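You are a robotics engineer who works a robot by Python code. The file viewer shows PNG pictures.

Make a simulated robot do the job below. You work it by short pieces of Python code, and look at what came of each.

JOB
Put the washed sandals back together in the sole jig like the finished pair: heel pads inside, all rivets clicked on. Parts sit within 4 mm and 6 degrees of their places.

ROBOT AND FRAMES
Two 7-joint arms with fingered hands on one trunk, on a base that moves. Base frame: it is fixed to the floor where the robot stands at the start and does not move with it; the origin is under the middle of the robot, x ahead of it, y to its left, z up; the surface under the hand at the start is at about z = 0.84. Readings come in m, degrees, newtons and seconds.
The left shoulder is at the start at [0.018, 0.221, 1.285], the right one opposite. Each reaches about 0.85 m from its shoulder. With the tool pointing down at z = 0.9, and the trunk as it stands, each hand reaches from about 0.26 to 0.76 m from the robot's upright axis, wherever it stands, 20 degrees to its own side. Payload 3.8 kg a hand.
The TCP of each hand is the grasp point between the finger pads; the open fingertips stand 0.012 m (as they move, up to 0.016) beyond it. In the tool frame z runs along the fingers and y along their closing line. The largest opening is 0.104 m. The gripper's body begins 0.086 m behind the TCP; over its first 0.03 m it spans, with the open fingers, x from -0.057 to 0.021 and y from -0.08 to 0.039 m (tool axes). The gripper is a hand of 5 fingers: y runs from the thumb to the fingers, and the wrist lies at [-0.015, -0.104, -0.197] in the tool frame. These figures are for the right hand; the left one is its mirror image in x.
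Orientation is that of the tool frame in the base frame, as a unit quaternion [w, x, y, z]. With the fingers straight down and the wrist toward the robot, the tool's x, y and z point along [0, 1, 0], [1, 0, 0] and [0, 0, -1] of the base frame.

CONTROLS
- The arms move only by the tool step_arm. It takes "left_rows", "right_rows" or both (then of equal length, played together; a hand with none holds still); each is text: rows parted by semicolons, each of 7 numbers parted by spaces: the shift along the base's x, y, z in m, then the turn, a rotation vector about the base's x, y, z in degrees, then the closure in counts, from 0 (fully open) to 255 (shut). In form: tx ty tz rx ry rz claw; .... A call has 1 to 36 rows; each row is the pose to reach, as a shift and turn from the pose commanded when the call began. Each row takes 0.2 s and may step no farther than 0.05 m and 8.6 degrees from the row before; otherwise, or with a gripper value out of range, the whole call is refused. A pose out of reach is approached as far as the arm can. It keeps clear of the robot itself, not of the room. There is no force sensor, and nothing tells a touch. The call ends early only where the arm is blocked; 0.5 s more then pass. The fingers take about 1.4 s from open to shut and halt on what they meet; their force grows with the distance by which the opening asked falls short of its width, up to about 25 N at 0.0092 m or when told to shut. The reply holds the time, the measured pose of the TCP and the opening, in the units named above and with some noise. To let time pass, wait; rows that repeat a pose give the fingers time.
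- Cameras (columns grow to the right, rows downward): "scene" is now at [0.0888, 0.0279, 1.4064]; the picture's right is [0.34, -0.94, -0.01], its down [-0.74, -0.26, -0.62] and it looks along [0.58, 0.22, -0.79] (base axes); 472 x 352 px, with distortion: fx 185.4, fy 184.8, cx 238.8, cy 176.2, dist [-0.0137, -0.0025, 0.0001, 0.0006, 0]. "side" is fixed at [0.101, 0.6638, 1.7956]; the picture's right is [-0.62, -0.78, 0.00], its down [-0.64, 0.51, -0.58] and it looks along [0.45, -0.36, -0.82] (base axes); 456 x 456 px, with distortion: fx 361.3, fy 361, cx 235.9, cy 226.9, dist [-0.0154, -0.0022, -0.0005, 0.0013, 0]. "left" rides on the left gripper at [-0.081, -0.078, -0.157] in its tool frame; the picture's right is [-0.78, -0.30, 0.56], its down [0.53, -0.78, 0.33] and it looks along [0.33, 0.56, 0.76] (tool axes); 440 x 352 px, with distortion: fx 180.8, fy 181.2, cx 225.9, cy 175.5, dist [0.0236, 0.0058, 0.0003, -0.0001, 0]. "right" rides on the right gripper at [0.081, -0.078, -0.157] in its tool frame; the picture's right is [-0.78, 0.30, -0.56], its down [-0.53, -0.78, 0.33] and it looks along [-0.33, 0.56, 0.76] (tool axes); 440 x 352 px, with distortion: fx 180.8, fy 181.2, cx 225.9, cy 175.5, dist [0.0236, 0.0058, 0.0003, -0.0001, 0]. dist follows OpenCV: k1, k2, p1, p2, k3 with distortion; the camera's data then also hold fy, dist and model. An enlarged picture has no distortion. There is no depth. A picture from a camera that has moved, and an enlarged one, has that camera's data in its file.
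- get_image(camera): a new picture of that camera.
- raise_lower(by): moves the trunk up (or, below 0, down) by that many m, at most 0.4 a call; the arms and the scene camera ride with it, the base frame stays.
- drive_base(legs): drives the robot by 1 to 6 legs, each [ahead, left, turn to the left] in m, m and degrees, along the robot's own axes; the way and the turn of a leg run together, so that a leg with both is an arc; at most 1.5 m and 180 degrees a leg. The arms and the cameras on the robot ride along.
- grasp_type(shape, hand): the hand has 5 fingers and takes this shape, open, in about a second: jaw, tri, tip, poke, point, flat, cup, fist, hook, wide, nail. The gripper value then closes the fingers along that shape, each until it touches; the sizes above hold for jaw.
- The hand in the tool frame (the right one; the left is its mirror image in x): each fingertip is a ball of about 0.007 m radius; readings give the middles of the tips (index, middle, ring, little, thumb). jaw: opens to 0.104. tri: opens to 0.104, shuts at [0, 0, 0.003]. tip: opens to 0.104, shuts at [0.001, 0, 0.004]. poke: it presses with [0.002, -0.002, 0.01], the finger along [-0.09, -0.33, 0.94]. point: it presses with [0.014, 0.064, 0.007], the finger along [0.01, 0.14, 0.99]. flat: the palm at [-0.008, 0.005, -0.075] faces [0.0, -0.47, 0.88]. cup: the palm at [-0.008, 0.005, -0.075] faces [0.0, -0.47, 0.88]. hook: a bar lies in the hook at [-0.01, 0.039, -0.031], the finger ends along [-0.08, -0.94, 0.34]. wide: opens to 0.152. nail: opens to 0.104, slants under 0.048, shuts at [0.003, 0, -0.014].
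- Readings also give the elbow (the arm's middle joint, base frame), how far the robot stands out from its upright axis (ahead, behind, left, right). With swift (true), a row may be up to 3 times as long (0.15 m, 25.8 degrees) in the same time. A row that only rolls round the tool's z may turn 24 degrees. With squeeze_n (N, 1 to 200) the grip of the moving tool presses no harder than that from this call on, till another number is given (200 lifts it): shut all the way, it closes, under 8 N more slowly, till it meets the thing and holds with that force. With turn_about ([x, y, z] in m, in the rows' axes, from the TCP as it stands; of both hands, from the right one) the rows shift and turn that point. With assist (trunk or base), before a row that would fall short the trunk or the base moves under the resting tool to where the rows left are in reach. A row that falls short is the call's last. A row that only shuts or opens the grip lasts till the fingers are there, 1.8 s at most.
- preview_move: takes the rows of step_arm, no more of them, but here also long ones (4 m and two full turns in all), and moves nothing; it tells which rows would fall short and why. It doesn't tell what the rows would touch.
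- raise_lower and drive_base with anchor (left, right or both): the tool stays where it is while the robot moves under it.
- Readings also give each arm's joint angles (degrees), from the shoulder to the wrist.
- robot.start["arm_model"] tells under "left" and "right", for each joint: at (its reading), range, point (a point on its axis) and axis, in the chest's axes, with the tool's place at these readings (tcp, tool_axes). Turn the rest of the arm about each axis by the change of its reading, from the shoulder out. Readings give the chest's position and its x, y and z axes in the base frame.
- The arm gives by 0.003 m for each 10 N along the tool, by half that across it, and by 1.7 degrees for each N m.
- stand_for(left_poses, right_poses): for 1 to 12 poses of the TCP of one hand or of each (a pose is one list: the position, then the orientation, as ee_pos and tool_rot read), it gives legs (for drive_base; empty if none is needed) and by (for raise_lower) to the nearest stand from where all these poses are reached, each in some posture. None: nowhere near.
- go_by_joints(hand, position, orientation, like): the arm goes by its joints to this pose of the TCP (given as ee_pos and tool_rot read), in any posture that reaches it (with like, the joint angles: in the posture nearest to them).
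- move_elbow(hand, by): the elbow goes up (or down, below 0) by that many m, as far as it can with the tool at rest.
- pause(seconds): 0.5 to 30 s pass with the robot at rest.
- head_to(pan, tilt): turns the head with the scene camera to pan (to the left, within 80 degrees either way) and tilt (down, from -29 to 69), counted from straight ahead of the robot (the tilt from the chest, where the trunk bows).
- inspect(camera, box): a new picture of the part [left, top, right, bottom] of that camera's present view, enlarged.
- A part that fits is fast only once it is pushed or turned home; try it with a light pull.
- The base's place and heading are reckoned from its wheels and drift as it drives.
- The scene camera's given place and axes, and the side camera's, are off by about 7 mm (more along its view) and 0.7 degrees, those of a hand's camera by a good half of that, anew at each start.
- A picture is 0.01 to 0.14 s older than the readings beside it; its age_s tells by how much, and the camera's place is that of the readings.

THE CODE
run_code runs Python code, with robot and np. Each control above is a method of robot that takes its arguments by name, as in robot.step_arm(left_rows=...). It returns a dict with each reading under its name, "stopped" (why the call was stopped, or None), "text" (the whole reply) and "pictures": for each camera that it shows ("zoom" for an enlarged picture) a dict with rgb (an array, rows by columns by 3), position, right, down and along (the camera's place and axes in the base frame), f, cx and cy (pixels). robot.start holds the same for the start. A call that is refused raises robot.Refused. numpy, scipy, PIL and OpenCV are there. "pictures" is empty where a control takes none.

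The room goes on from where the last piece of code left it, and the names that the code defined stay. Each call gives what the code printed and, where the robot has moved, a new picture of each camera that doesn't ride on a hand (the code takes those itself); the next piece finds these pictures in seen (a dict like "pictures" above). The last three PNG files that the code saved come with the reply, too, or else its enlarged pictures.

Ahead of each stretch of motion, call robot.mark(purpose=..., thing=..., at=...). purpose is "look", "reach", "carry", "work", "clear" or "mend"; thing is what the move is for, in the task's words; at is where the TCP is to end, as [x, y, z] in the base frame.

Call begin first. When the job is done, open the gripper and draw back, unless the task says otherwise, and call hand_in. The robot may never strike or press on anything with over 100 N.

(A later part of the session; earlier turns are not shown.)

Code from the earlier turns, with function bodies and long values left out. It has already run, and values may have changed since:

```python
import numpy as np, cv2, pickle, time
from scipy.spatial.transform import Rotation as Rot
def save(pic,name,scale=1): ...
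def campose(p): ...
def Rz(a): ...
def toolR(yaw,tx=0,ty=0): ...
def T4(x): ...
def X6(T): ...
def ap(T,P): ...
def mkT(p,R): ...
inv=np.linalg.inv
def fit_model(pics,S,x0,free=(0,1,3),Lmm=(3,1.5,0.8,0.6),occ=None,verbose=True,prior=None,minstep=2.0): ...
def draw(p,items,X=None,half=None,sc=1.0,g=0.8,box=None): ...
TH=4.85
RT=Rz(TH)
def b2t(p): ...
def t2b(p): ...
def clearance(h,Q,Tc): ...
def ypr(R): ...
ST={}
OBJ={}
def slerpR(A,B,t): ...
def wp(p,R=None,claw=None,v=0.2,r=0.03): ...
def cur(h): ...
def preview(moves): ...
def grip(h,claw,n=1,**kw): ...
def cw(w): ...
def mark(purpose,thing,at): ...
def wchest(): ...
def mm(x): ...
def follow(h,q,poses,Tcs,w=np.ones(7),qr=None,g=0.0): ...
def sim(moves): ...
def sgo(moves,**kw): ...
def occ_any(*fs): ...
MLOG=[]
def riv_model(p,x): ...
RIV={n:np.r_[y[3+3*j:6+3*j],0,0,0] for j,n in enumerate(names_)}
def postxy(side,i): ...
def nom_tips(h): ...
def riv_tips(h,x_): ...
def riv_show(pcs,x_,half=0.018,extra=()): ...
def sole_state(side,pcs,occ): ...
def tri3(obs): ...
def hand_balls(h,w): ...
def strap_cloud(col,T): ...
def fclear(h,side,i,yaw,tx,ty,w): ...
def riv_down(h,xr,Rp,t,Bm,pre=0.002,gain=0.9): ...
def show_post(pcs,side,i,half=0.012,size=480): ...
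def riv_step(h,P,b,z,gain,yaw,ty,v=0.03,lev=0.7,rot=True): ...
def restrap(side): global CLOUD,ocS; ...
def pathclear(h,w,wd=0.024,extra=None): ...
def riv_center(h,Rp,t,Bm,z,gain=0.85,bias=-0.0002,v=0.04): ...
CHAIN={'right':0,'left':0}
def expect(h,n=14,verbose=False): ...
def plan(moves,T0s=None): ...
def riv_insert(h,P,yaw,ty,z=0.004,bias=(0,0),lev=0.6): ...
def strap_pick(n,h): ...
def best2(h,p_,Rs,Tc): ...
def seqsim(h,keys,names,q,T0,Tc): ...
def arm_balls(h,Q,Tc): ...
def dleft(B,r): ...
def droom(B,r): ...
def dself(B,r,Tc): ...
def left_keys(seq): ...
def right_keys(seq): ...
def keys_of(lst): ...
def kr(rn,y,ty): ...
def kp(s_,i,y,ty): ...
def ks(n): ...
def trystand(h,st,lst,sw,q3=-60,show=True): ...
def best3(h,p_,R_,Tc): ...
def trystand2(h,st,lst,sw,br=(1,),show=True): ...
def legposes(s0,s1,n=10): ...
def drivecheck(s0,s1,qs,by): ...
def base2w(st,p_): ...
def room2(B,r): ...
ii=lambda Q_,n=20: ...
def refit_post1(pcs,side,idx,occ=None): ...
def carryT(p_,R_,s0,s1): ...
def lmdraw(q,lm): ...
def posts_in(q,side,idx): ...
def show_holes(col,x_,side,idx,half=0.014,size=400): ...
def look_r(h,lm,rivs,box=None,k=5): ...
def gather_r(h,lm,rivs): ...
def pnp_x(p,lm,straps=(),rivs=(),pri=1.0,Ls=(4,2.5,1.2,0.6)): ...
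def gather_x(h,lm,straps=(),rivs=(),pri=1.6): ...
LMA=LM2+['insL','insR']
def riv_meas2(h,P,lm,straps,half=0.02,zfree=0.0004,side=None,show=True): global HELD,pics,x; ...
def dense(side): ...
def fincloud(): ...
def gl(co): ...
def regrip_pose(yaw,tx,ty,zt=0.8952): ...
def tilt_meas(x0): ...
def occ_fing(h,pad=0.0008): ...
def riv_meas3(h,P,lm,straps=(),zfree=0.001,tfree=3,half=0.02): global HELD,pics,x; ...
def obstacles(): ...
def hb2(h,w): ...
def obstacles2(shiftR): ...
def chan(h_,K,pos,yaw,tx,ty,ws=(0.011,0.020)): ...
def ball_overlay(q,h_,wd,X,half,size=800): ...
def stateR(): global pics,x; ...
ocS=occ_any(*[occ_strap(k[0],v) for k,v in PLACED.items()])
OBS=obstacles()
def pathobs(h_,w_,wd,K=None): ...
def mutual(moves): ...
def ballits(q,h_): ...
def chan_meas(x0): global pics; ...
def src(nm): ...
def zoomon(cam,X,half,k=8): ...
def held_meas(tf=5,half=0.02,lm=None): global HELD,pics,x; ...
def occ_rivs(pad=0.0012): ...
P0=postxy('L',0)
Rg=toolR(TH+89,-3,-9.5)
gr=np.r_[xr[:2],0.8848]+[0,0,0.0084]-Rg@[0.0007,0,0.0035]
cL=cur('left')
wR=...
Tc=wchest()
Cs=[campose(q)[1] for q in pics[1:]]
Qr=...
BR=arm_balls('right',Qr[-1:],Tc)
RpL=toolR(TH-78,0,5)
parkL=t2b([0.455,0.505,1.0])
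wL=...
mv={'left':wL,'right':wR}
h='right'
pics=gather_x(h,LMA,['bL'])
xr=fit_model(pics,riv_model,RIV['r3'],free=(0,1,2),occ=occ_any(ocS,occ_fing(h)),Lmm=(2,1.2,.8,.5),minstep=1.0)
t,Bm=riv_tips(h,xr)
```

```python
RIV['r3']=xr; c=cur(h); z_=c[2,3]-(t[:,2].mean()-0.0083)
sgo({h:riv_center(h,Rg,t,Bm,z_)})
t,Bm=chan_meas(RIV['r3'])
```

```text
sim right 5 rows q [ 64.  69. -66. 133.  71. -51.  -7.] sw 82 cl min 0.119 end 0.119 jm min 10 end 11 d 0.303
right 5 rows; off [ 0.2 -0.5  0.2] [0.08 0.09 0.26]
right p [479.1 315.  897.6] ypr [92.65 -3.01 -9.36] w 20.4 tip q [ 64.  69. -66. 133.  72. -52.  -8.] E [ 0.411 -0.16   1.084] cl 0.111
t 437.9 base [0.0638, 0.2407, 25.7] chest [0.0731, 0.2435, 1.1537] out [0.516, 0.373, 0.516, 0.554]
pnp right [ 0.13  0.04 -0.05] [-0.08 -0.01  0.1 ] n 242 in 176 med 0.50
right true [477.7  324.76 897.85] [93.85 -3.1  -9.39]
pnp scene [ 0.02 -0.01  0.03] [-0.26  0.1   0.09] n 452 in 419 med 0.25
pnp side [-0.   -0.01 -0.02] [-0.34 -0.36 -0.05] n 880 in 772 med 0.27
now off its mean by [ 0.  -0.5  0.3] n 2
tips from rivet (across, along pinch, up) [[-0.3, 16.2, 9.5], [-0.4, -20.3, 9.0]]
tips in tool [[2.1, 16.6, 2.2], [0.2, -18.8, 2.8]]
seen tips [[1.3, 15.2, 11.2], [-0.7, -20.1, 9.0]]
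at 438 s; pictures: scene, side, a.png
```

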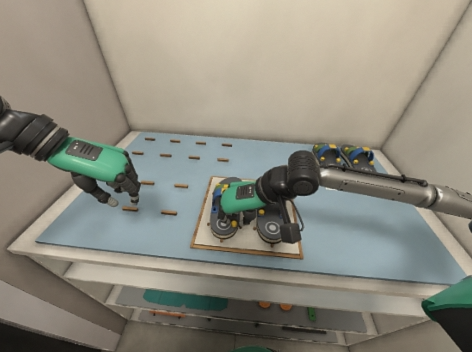

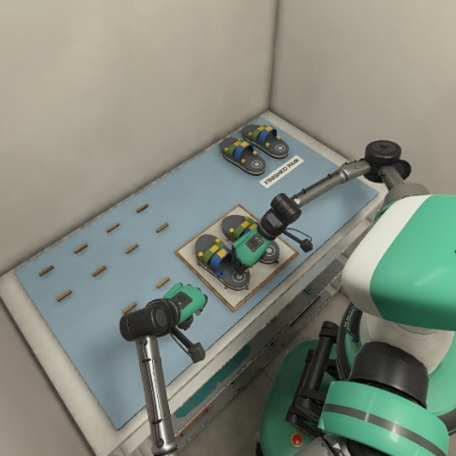

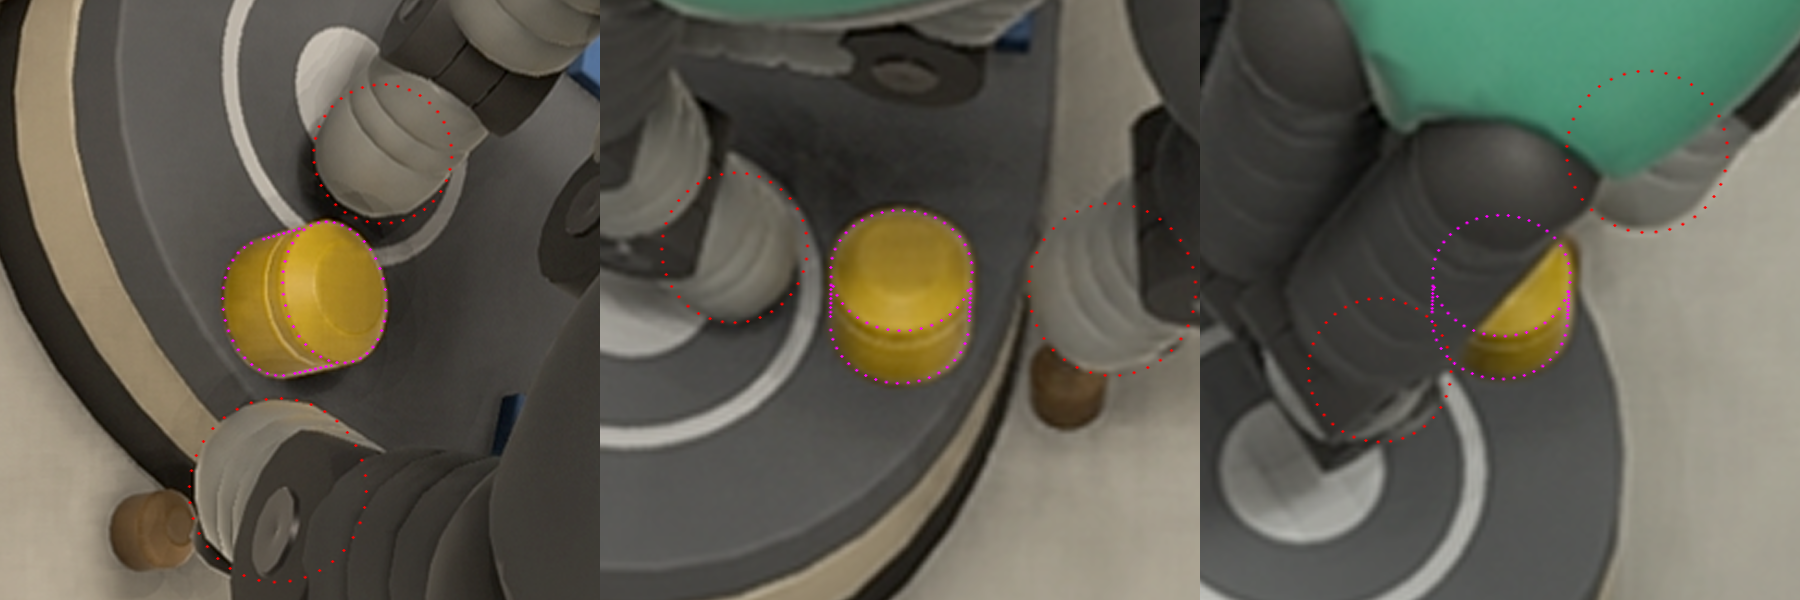

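```python
c=cur(h); e=expect(h)
p1=c[:3,3]+Bm@np.array([0.0001,0.0016,0]); p1[:2]+=(e[:2,3]-c[:2,3])*0.4; p1[2]=c[2,3]-0.0013
print((p1-e[:3,3])@Bm*1000)
sgo({h:[wp(p1+[0,0,0.0008],Rg,None,v=0.012,r=0.0003),wp(p1,Rg,None,v=0.012)]})
t,Bm=chan_meas(RIV['r3'])
```

```text
[ 0.1181  1.2804 -0.9816]
sim right 2 rows q [ 64.  69. -66. 133.  71. -51.  -7.] sw 81 cl min 0.119 end 0.120 jm min 11 end 11 d 0.303
right 2 rows; off [-2.  -0.   0.6] [-0.3  -0.59  0.11]
right p [476.9 316.8 896.9] ypr [ 92.81  -2.57 -10.04] w 20.4 tip q [ 66.  69. -68. 133.  70. -51.  -6.] E [ 0.411 -0.16   1.09 ] cl 0.113
t 438.6 base [0.0638, 0.2407, 25.7] chest [0.0731, 0.2436, 1.1534] out [0.516, 0.373, 0.516, 0.552]
pnp right [0.1  0.12 0.08] [1.91 0.02 0.4 ] n 234 in 173 med 0.40
right true [477.63 326.52 897.56] [ 93.87  -2.74 -10.05]
pnp scene [ 0.03 -0.    0.03] [-0.34  0.22  0.08] n 437 in 407 med 0.28
pnp side [-0.01 -0.01 -0.02] [-0.15 -0.3   0.02] n 861 in 760 med 0.27
now off its mean by [0.1 0.  0.6] n 3
tips from rivet (across, along pinch, up) [[-0.4, 17.5, 9.0], [-0.5, -18.6, 8.9]]
tips in tool [[1.4, 17.1, 3.4], [0.2, -18.7, 2.9]]
seen tips [[0.3, 17.6, 9.8], [-0.8, -18.3, 8.8]]
at 439 s; pictures: scene, side, a.png
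```

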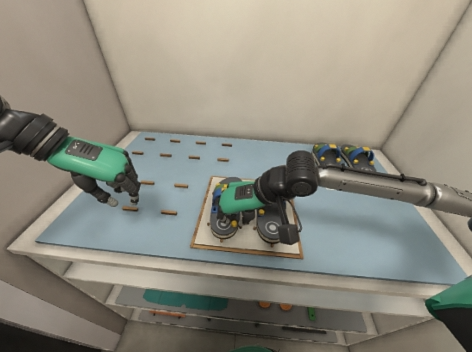

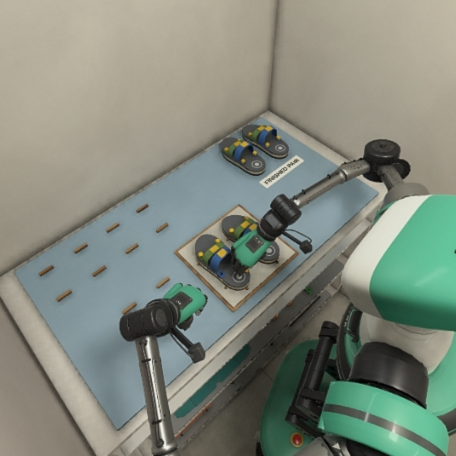

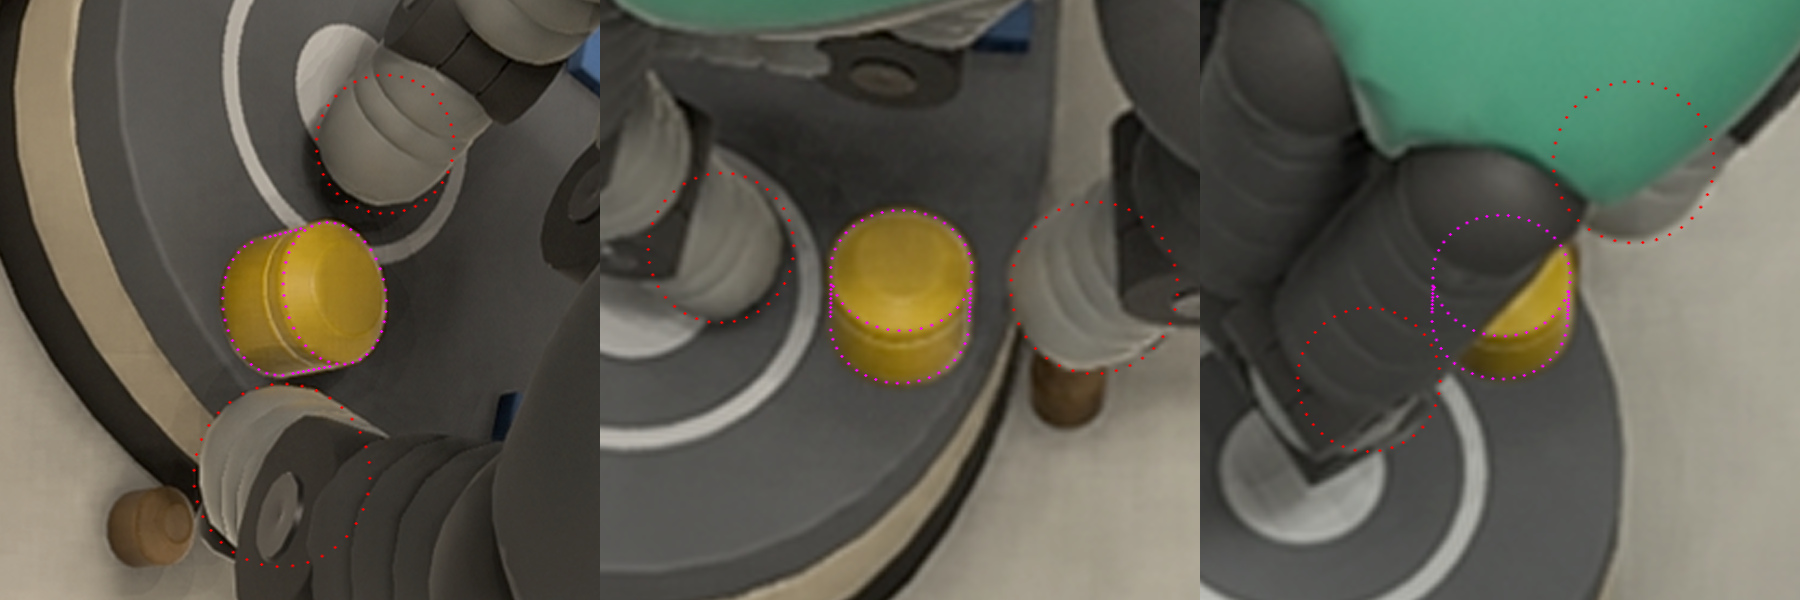

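```python
grip(h,255,n=4,squeeze_n=3)
pics=gather_x(h,LMA,['bL']); expect(h,verbose=True)
x=fit_model(pics,riv_model,RIV['r3'],free=(0,1,2,4,5),occ=occ_any(ocS,occ_fing(h)),Lmm=(2,1.2,.8,.5),prior=[.002,.002,.0005,1,4,4],minstep=1.0)
print('rivet change',mm(x-RIV['r3'])); t,Bm=riv_tips(h,x); HELD=inv(cur(h))@T4(x)
xi,d=sole_state('L',pics[1:],ocS)
riv_show(pics,x,0.025)
```

```text
right w 3.0 [[1.1, 10.9, 5.0], [-8.2, -3.8, -51.8], [-25.3, -6.1, -60.9], [-36.8, -7.0, -65.4], [-0.7, -14.0, 2.9]]
pnp right [ 0.17 -0.02  0.03] [-0.23  0.96  0.17] n 243 in 175 med 0.54
right true [476.72 326.98 898.57] [93.88 -2.89 -9.96]
pnp scene [0.   0.03 0.02] [-0.33  0.59  0.16] n 461 in 415 med 0.28
pnp side [-0.   -0.01 -0.02] [-0.25 -0.26 -0.07] n 887 in 795 med 0.31
now off its mean by [-0.5  0.1  1.6] n 3
[477.07 326.07 884.79   0.    -0.77  -1.81] right n=37 in=24 med=0.47 | scene n=37 in=34 med=0.15 | side n=20 in=20 med=0.16
rivet change [-0.06 -0.16 -0.25  0.   -0.77 -1.81]
tips from rivet (across, along pinch, up) [[0.4, 12.0, 10.0], [0.3, -12.9, 10.3]]
[514.96 356.39 884.83   5.8    0.22   0.02] scene n=154 in=147 med=0.15 | side n=181 in=174 med=0.17
insole at the posts moved [[-0.2, -0.2, 0.3], [-0.1, -0.2, 0.0], [-0.3, 0.0, 0.2], [-0.1, 0.0, -0.0]]
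at 440 s; pictures: scene, side, a.png
```

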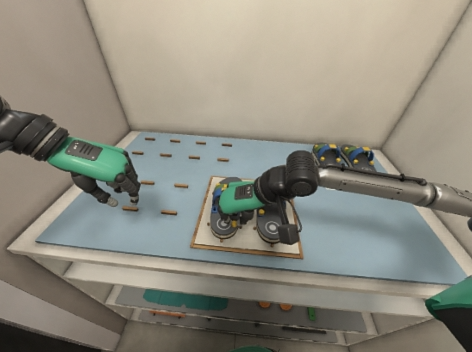

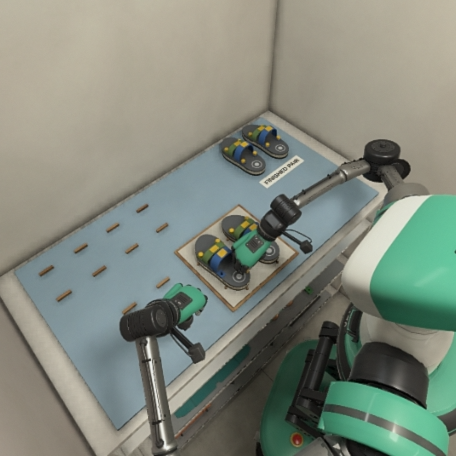

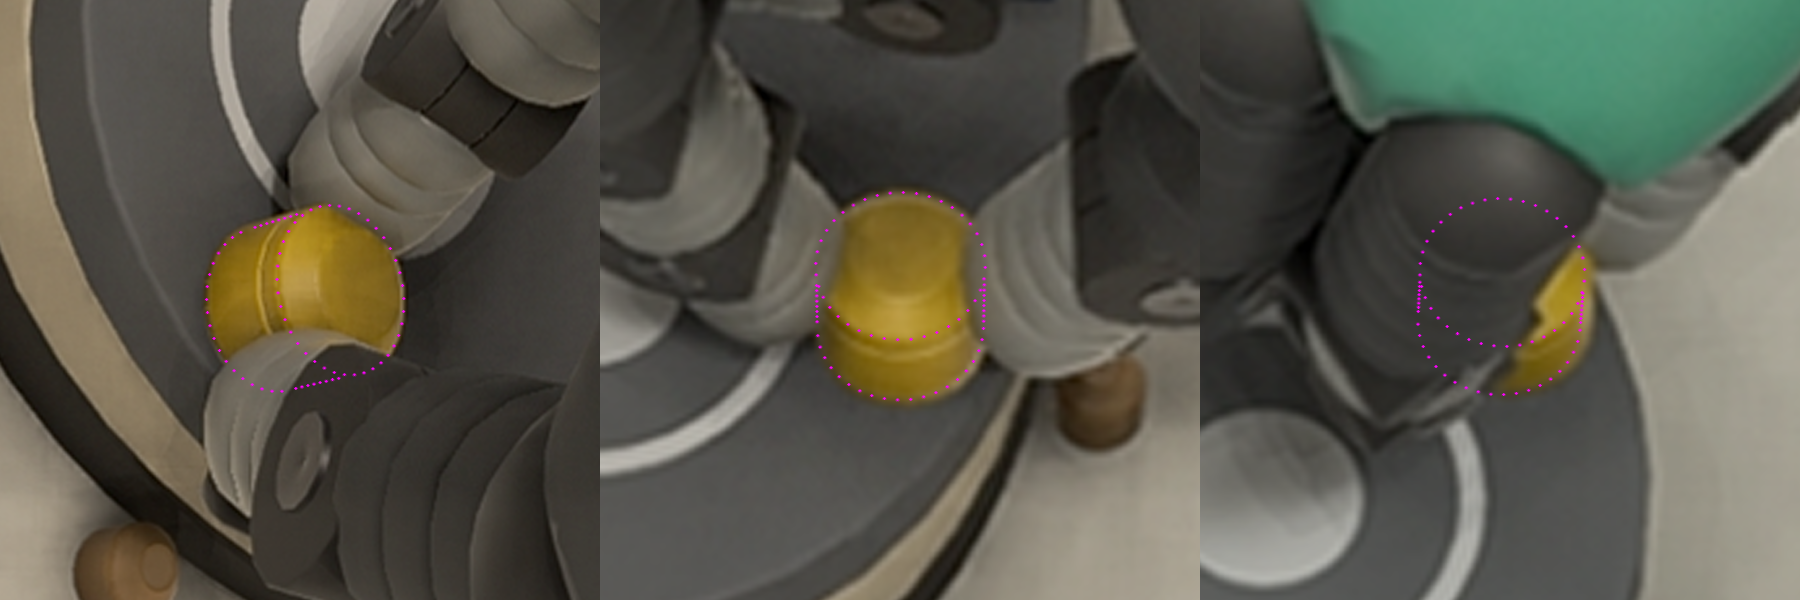

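```python
c=cur(h); e=expect(h); Rg2=toolR(TH+89,-6.5,-9.5); it=nom_tips(h)[0]
piv=ap(c,it); p1=piv-Rg2@it; p1[2]=e[2,3]+(p1[2]-c[2,3])-0.0002; p1[:2]+=(e[:2,3]-c[:2,3])*0.5
print((p1-e[:3,3])@Bm*1000)
sgo({h:[wp(p1,Rg2,255,v=0.004)]},hold=1,squeeze_n=1)
print(h,'w %.1f'%(ST[h+'_grip_width']*1000),(np.array(ST[h+'_fingertips'])*1000).round(1).tolist())
pics=gather_x(h,LMA,['bL']); expect(h,verbose=True)
x=fit_model(pics,riv_model,x,free=(0,1,2,4,5),occ=occ_any(ocS,occ_fing(h)),Lmm=(2,1.2,.8,.5),prior=[.002,.002,.0005,1,4,4],minstep=1.0)
print('rivet change',mm(x-RIV['r3'])); t,Bm=riv_tips(h,x); HELD=inv(cur(h))@T4(x)
riv_show(pics,x,0.025)
```

```text
[ 0.1648 -0.1519 -0.9052]
sim right 3 rows q [ 64.  72. -68. 134.  72. -45.  -9.] sw 83 cl min 0.111 end 0.111 jm min 10 end 10 d 0.301
right 4 rows; off [-2.8  1.8  1.4] [ 0.02 -0.03  0.15]
right p [476.1 317.8 897.3] ypr [92.82 -6.4  -9.61] w 2.5 tip q [ 64.  71. -68. 134.  72. -46.  -9.] E [ 0.405 -0.17   1.088] cl 0.104
t 441.5 base [0.0638, 0.2407, 25.7] chest [0.0728, 0.2434, 1.1534] out [0.516, 0.372, 0.516, 0.558]
right w 2.5 [[1.1, 10.9, 5.0], [-8.1, -3.5, -50.1], [-24.6, -7.3, -57.9], [-36.2, -8.1, -64.5], [0.6, -14.0, 4.4]]
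pnp right [0.   0.1  0.03] [ 1.73 -0.04  0.07] n 257 in 175 med 0.47
right true [476.77 327.22 897.62] [93.86 -6.48 -9.66]
pnp scene [0.02 0.01 0.02] [-0.28  0.4   0.09] n 455 in 418 med 0.26
pnp side [-0.01 -0.01 -0.02] [-0.2  -0.31 -0.04] n 893 in 783 med 0.28
now off its mean by [-0.2  0.2  0.6] n 4
[476.97 326.64 884.82   0.     1.16  -1.89] right n=37 in=29 med=0.46 | scene n=36 in=35 med=0.18 | side n=28 in=23 med=0.28
rivet change [-0.16  0.41 -0.22  0.    1.16 -1.89]
tips from rivet (across, along pinch, up) [[0.3, 11.9, 9.8], [0.2, -13.0, 8.5]]
at 441 s; pictures: scene, side, a.png
```

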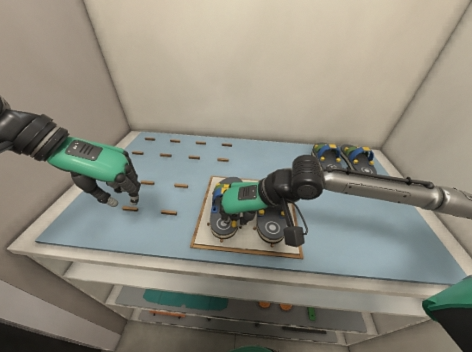

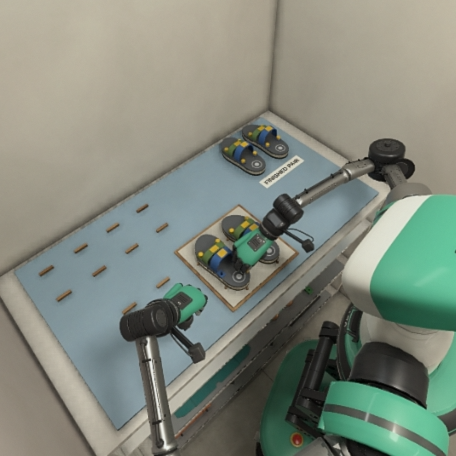

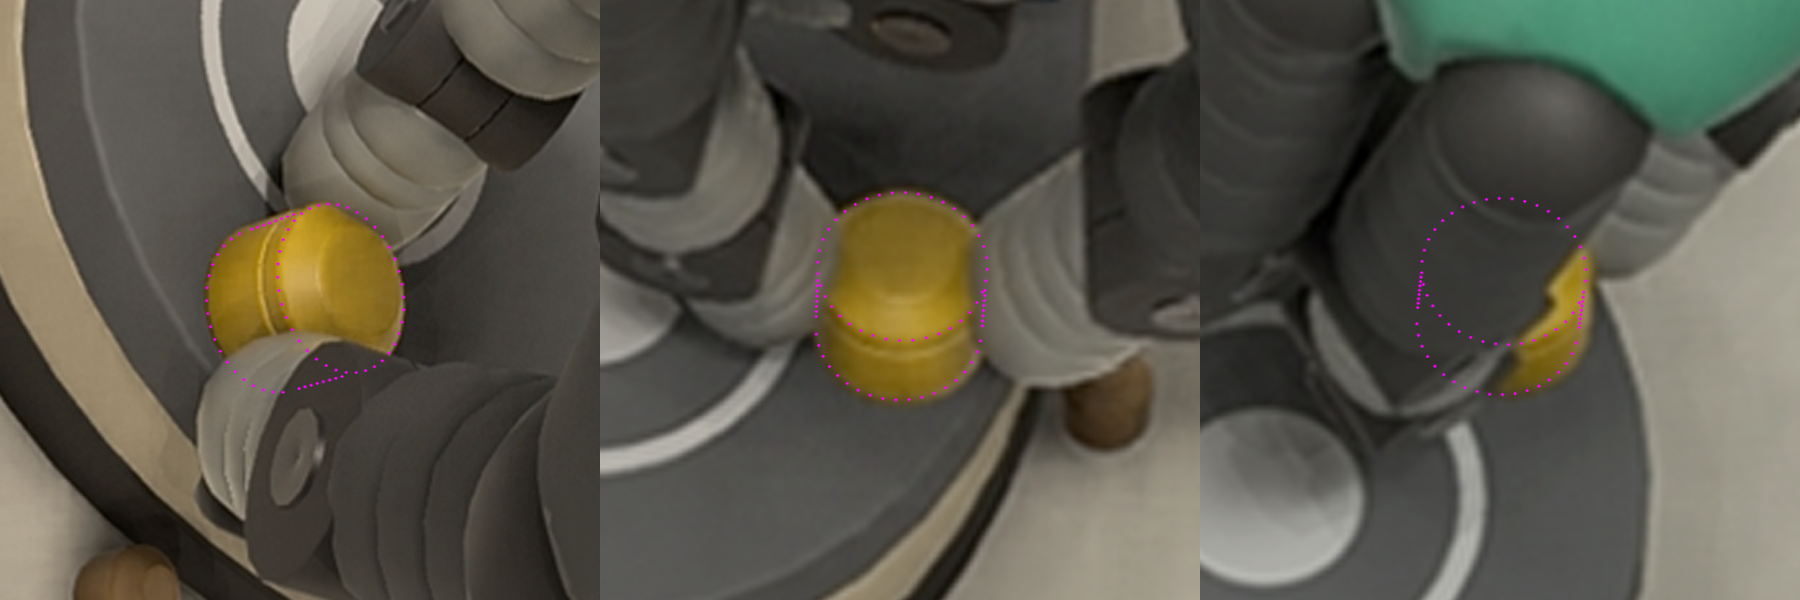

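```python
xi,d=sole_state('L',pics[1:],ocS)
SIDE,PI='L',0; Pold=postxy('L',0); xo_old=OBJ['outL']['x'].copy()
refit_post1(pics,'L',[0]); P=postxy('L',0); print(b2t(P)*1000,(P-Pold)*1000)
X=P+[0,0,0.004]; save(np.hstack([cv2.resize(draw(q,[(posts_in(q,'L',[0]),(255,0,0))],X=X,half=0.02*q['f']/np.linalg.norm(q['Cc']-X),sc=300/(0.02*q['f']/np.linalg.norm(q['Cc']-X))),(600,600)) for q in pics]),'b.png')
c=cur(h); e=expect(h)
mark('carry','rivet',P+[0,0,0.012])
sgo({h:[wp(e[:3,3]+[0,0,0.0004],None,255,v=0.002,r=0.0001),wp(e[:3,3]+[0,0,0.0075],None,255,v=0.014)]},squeeze_n=3)
print(h,'w %.1f'%(ST[h+'_grip_width']*1000),(np.array(ST[h+'_fingertips'])*1000).round(1).tolist())
held_meas(half=0.025)
```

```text
[515.   356.57 884.74   5.65   0.19  -0.  ] scene n=155 in=148 med=0.17 | side n=179 in=171 med=0.17
insole at the posts moved [[-0.1, -0.0, 0.2], [-0.1, -0.0, -0.0], [-0.1, -0.0, 0.2], [-0.1, -0.0, -0.0]]
[515.08 357.1  866.64   5.65   0.     0.  ] right n=21 in=6 med=0.84 | scene n=28 in=28 med=0.11 | side n=28 in=28 med=0.30
L posts moved [-0.15 -0.03  0.    0.    0.    0.  ]
[543.0118 341.7702 887.6378] [-0.1488 -0.0345  0.    ]
sim right 6 rows q [ 65.  72. -67. 134.  73. -46.  -8.] sw 83 cl min 0.111 end 0.111 jm min 10 end 10 d 0.298
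right 6 rows; off [ 1.9 -1.7 -2.1] [0.06 0.09 0.15]
right p [478.2 315.8 902.1] ypr [92.96 -6.47 -9.53] w 4.0 tip q [ 65.  72. -67. 134.  73. -46.  -9.] E [ 0.403 -0.172  1.091] cl 0.103
t 443.0 base [0.0638, 0.2407, 25.7] chest [0.0732, 0.2437, 1.1534] out [0.516, 0.373, 0.516, 0.559]
right w 4.0 [[1.1, 10.9, 5.0], [-7.6, -4.4, -51.4], [-25.3, -5.9, -59.7], [-36.0, -7.1, -66.1], [-0.2, -14.3, 2.9]]
pnp right [ 0.13  0.02 -0.03] [0.6  0.42 0.7 ] n 232 in 175 med 0.47
right true [477.35 326.01 902.95] [94.15 -6.56 -9.54]
pnp scene [0.02 0.   0.02] [-0.32  0.21  0.16] n 474 in 423 med 0.23
pnp side [ 0.   -0.01 -0.02] [-0.37 -0.3  -0.14] n 914 in 809 med 0.29
now off its mean by [ 0.2 -0.7 -0.5] n 5
[477.58 326.17 889.57   0.31   3.02  -1.57] right n=35 in=29 med=0.33 | scene n=36 in=34 med=0.33 | side n=26 in=23 med=0.31
in hand change [ 0.05  0.72 -0.58  0.    1.78  0.19] foot [503.4 284.6 889.6] axis [-1.8 -2.9]
tips from rivet (across, along pinch, up) [[0.4, 11.2, 10.4], [0.3, -14.0, 9.0]]
at 443 s; pictures: scene, side, b.png, a.png
```

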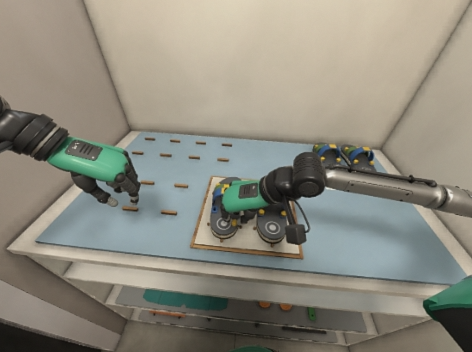

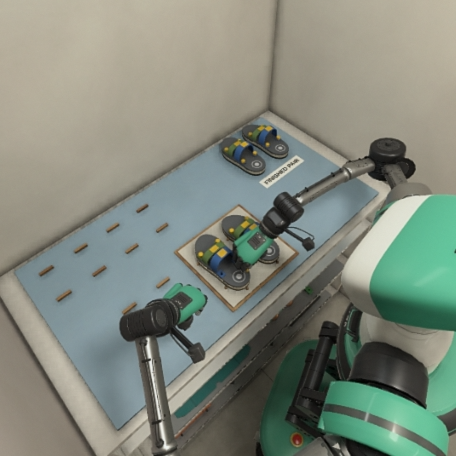

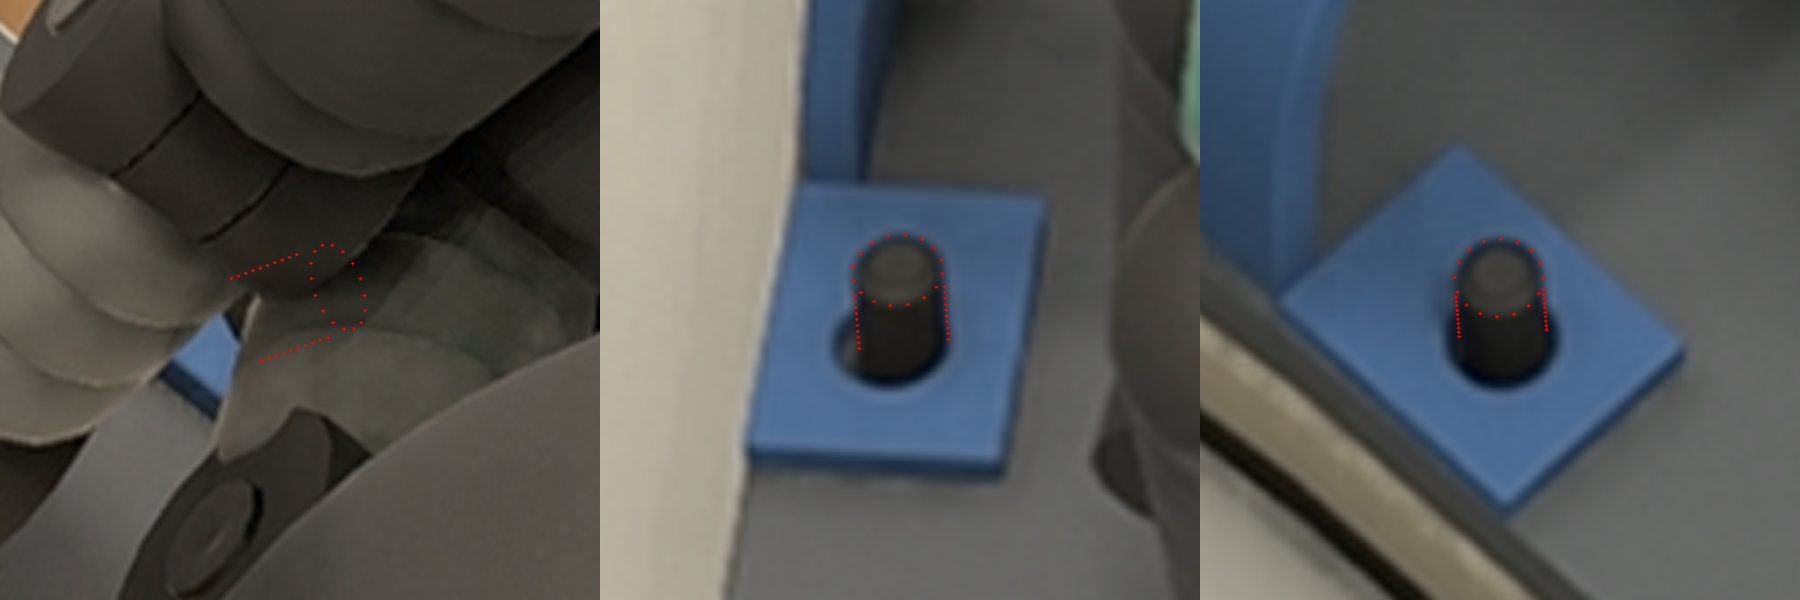

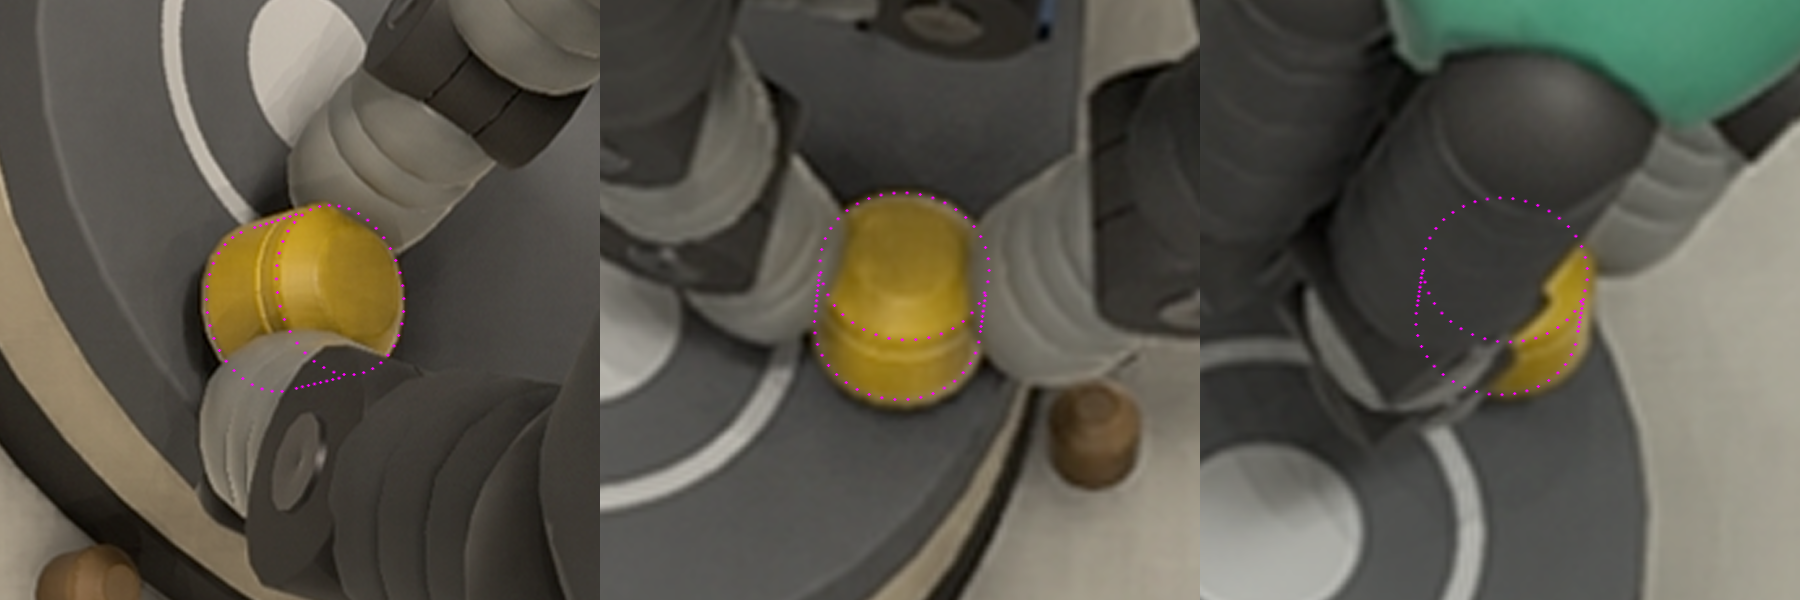

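```python
HELD=inv(cur(h))@T4(x); c=expect(h)
def riv_goal2(h,foot,R,lev=0.7):
    a=R@HELD[:3,2]; w=np.cross(a,[0,0,1]); R=Rot.from_rotvec(w*lev).as_matrix()@R
    return foot-R@HELD[:3,3],R
pH,RH=riv_goal2(h,P+[0,0,0.013],toolR(TH+89,-6.5,-10),0.6); print(ypr(RH))
for dz in(0,-0.013):
  for wd in(0.011,0.022):
    B,Rr,N=hb2(h,wd); W=B@RH.T+pH+[0,0,dz]; d_=OBS.query(W)[0]-Rr; m=W[:,2]>0.905; j=d_.argmin(); j2=np.where(m)[0][d_[m].argmin()]; print(dz,wd,N[j],round(d_[j]*1000,1),N[j2],round(d_[j2]*1000,1))
wR=[wp(np.r_[(c[:3,3]+t2b([0.002,0.008,0]))[:2],pH[2]+0.002],None,None,v=0.045,r=0.008),wp(pH+t2b([-0.018,-0.008,0.003]),RH,None,v=0.075,r=0.015),wp(pH,RH,None,v=0.04)]
sim({h:wR}); pathobs(h,wR,0.011); mutual({h:wR})
pl=plan({h:wR})[h][1]; print([(b2t(r_[0]+r_[1]@HELD[:3,3])*1000).round().astype(int).tolist() for r_ in pl])
```

```text
[93.9231 -4.7919 -8.6646]
0 0.011 t1 7.7 t1 7.7
0 0.022 t1 7.9 t1 7.9
-0.013 0.011 t2 2.2 m1 4.3
-0.013 0.022 t2 4.2 m1 4.3
sim right 10 rows q [ 70.  56. -67. 120.  73. -54.  -9.] sw 78 cl min 0.111 end 0.127 jm min 10 end 24 d 0.361
right clear [8.0, 13.3, 18.8, 19.7, 19.5, 18.3, 18.2, 13.5, 8.9, 7.7]
arms apart [125. 120. 112. 102.  93.  87.  85.  85.  86.  86.]
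[[503, 286, 891], [504, 290, 897], [507, 297, 902], [513, 308, 903], [518, 320, 903], [524, 330, 903], [530, 336, 903], [537, 339, 902], [542, 341, 901], [543, 342, 901]]
at 443 s; pictures: none, as the robot has not moved
```

```python
sgo({h:wR},squeeze_n=3); CHAIN[h]=len(MLOG)-2
print(h,'w %.1f'%(ST[h+'_grip_width']*1000),(np.array(ST[h+'_fingertips'])*1000).round(1).tolist())
b=riv_meas3(h,P,LMA,zfree=0.002,tfree=4)
```

```text
sim right 10 rows q [ 70.  56. -67. 120.  73. -54.  -9.] sw 78 cl min 0.111 end 0.127 jm min 10 end 24 d 0.361
right 10 rows; off [-0.8 -1.1  0.8] [-0.11  0.12 -0.2 ]
right p [513.3 374.7 913.9] ypr [92.53 -4.6  -8.53] w 4.0 tip q [ 70.  56. -67. 120.  73. -55.  -8.] E [ 0.449 -0.108  1.071] cl 0.126
t 445.3 base [0.0638, 0.2407, 25.7] chest [0.0732, 0.2437, 1.1534] out [0.518, 0.373, 0.516, 0.52]
right w 4.0 [[1.1, 10.9, 5.0], [-7.6, -4.4, -51.4], [-25.3, -5.9, -59.7], [-36.0, -7.1, -66.1], [-0.2, -14.3, 2.9]]
pnp right [0.03 0.06 0.05] [1.07 0.63 0.35] n 196 in 176 med 0.32
right true [512.09 385.5  914.35] [93.59 -4.67 -8.54]
pnp scene [-0.02 -0.    0.06] [-0.02  0.1   0.41] n 374 in 355 med 0.27
pnp side [ 0.01 -0.   -0.01] [-0.27 -0.05 -0.2 ] n 574 in 558 med 0.22
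[511.93 385.44 900.94  -0.32   2.35   0.94] right n=34 in=31 med=0.32 | scene n=37 in=26 med=0.28 | side n=30 in=24 med=0.09
in hand change [-0.19  0.24 -0.03  0.    1.28  1.63] predicted foot [-0.16 -1.24 13.34]
foot from seat (u,v,z) [-0.33 -0.99 13.31] axis [ 0.7 -2.4]
now off its mean by [-0.1 -0.2  0.3] n 2
tips from rivet (across, along pinch, up) [[0.1, 11.3, 10.0], [-0.1, -14.0, 9.5]]
at 445 s; pictures: scene, side, a.png
```

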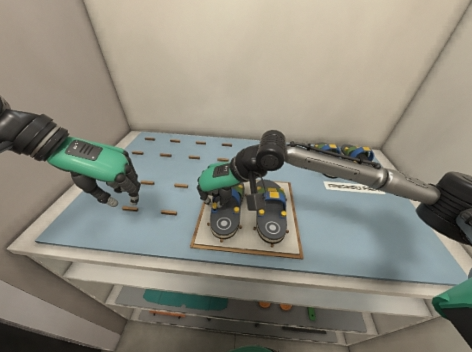

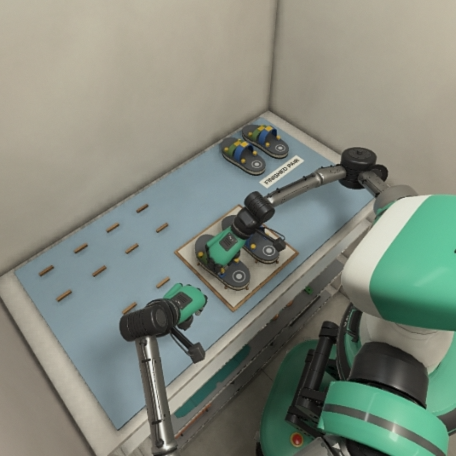

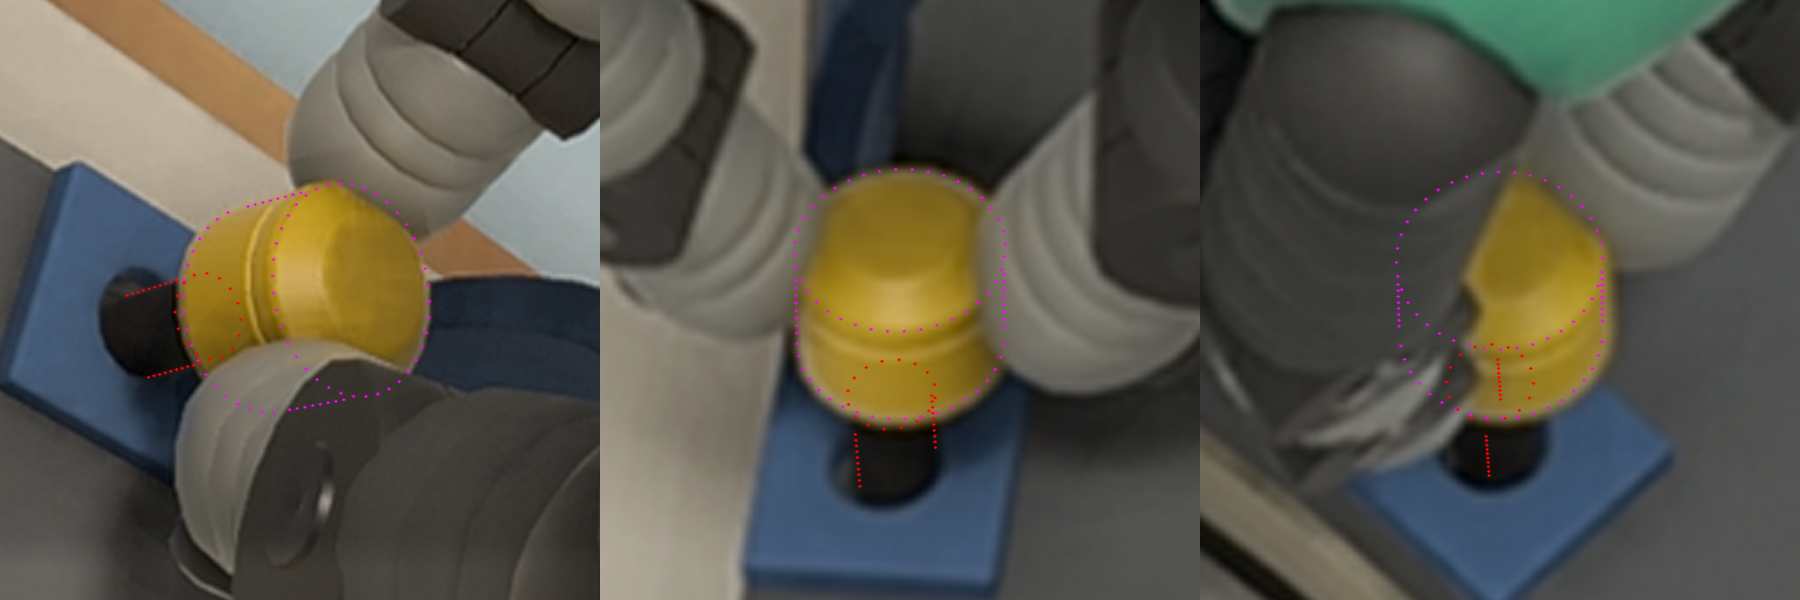

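```python
Rn=Rot.from_rotvec(np.radians(t2b([2.2,1.7,0]))).as_matrix()@Rz(x[3]); Tn=mkT(P+t2b([-0.0006,-0.00105,0.0132]),Rn); HELD=inv(cur(h))@Tn
print('axis',(np.degrees(Tn[:2,2]@RT[:2,:2])).round(1))
e=expect(h,verbose=True); c=cur(h)
p1,R1=riv_goal2(h,P+[0,0,0.0104],c[:3,:3],0.7); print(ypr(R1)-[TH,0,0],(p1-c[:3,3])@RT*1000)
B,Rr,N=hb2(h,0.011); W=B@R1.T+p1+[0,0,-0.0104]; d_=OBS.query(W)[0]-Rr; m=W[:,2]>0.905; j2=np.where(m)[0][d_[m].argmin()]; print(N[j2],round(d_[j2]*1000,1))
p1=p1-(c[:3,3]-e[:3,3])*0.4
sgo({h:[wp(p1,R1,None,v=0.02)]}); CHAIN[h]=len(MLOG)-2
b=riv_meas3(h,P,LMA,tfree=2,half=0.016)
```

```text
axis [ 1.7 -2.2]
now off its mean by [-0.1 -0.2  0.3] n 2
[88.9005 -3.1485 -9.7627] [ 0.3194  1.4132 -2.8015]
m1 5.3
sim right 2 rows q [ 70.  55. -68. 121.  71. -56.  -7.] sw 77 cl min 0.105 end 0.105 jm min 23 end 23 d 0.360
right 2 rows; off [ 1.6 -1.2  0.5] [-0.3   0.16  0.01]
right p [515.2 375.  911.4] ypr [92.72 -2.78 -9.58] w 4.0 tip q [ 71.  55. -68. 120.  72. -57.  -8.] E [ 0.453 -0.1    1.069] cl 0.126
t 446.2 base [0.0638, 0.2407, 25.7] chest [0.0733, 0.2437, 1.1534] out [0.518, 0.373, 0.516, 0.515]
pnp right [0.08 0.04 0.09] [-0.11  1.43  0.42] n 194 in 175 med 0.35
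right true [512.63 386.78 911.95] [93.79 -2.9  -9.54]
pnp scene [-0.03 -0.01  0.06] [0.02 0.11 0.39] n 370 in 351 med 0.29
pnp side [ 0.01 -0.   -0.01] [-0.27 -0.04 -0.21] n 574 in 553 med 0.22
[512.83 386.27 898.41  -0.3   -1.05  -0.54] right n=35 in=31 med=0.28 | scene n=38 in=28 med=0.35 | side n=28 in=21 med=0.38
in hand change [ 0.36  0.04 -0.03  0.   -1.4  -1.31] predicted foot [ 0.27 -0.25 10.8 ]
foot from seat (u,v,z) [ 0.64 -0.24 10.77] axis [-0.4  1.1]
now off its mean by [ 0.1 -0.   0.1] n 2
tips from rivet (across, along pinch, up) [[0.4, 11.6, 9.8], [0.2, -13.6, 10.1]]
at 446 s; pictures: scene, side, a.png
```

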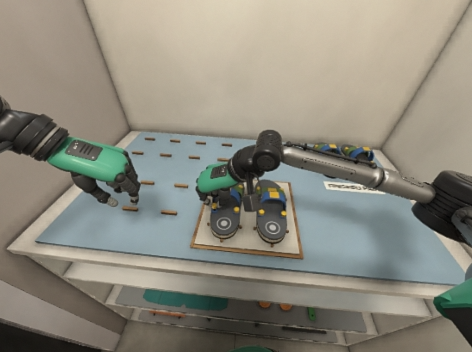

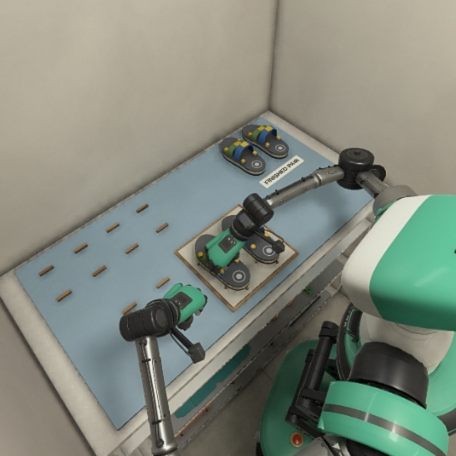

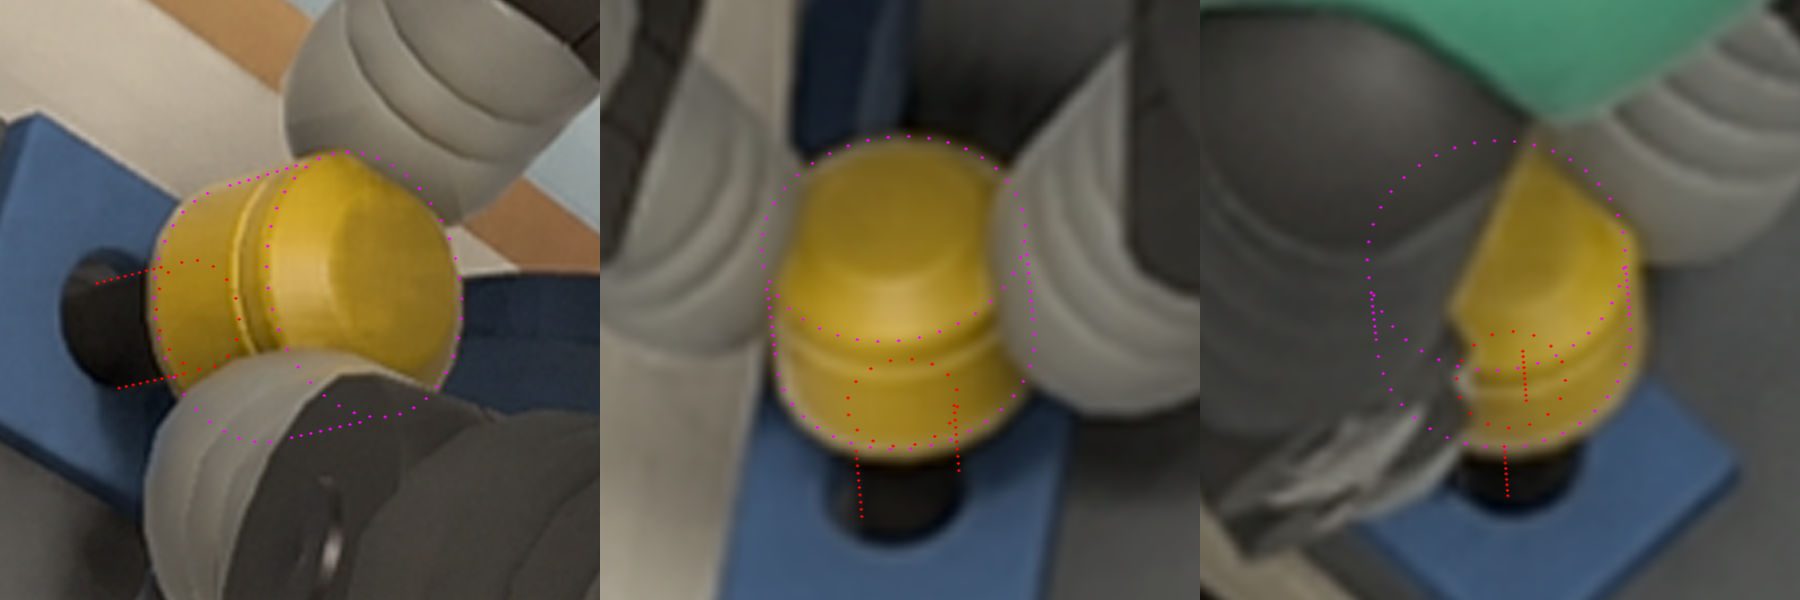

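```python
c=cur(h); p1=c[:3,3]+t2b([-0.0003,0.00028,-0.0004])
sgo({h:[wp(p1,None,None,v=0.012,r=0.0003),wp(p1-[0,0,0.0056],None,None,v=0.014)]},squeeze_n=4)
print(np.array(ST[h+'_fingertips'])[[0,1,4]]*1000)
b=riv_meas3(h,P,LMA,zfree=0.002,tfree=3,half=0.016)
```

```text
sim right 5 rows q [ 70.  55. -68. 120.  71. -56.  -7.] sw 77 cl min 0.104 end 0.104 jm min 24 end 24 d 0.362
right 5 rows; off [-0.8  1.2  0.4] [-0.03  0.04  0.03]
right p [514.1 376.5 905.8] ypr [92.75 -2.76 -9.54] w 4.0 tip q [ 70.  54. -68. 120.  71. -56.  -8.] E [ 0.451 -0.1    1.067] cl 0.124
t 447.6 base [0.0638, 0.2407, 25.7] chest [0.0732, 0.2437, 1.1534] out [0.519, 0.373, 0.516, 0.514]
[[  1.1  10.9   5. ]
 [ -7.6  -4.4 -51.4]
 [ -0.2 -14.3   2.9]]
pnp right [0.04 0.03 0.1 ] [0.95 0.79 0.33] n 181 in 137 med 0.27
right true [512.56 387.48 906.19] [93.79 -2.84 -9.49]
pnp scene [-0.   -0.    0.03] [-0.25  0.18  0.34] n 377 in 357 med 0.27
pnp side [ 0.01 -0.   -0.01] [-0.22 -0.03 -0.23] n 567 in 550 med 0.21
[512.82 386.86 892.59  -0.3   -2.08  -0.51] right n=35 in=32 med=0.34 | scene n=39 in=32 med=0.35 | side n=28 in=25 med=0.35
in hand change [ 0.07 -0.1  -0.06  0.   -0.98 -0.02] predicted foot [0.62 0.45 5.01]
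foot from seat (u,v,z) [0.68 0.35 4.95] axis [-0.3  2.1]
now off its mean by [0.1 0.3 0.1] n 3
tips from rivet (across, along pinch, up) [[0.4, 11.7, 9.9], [0.3, -13.5, 10.2]]
at 448 s; pictures: scene, side, a.png
```

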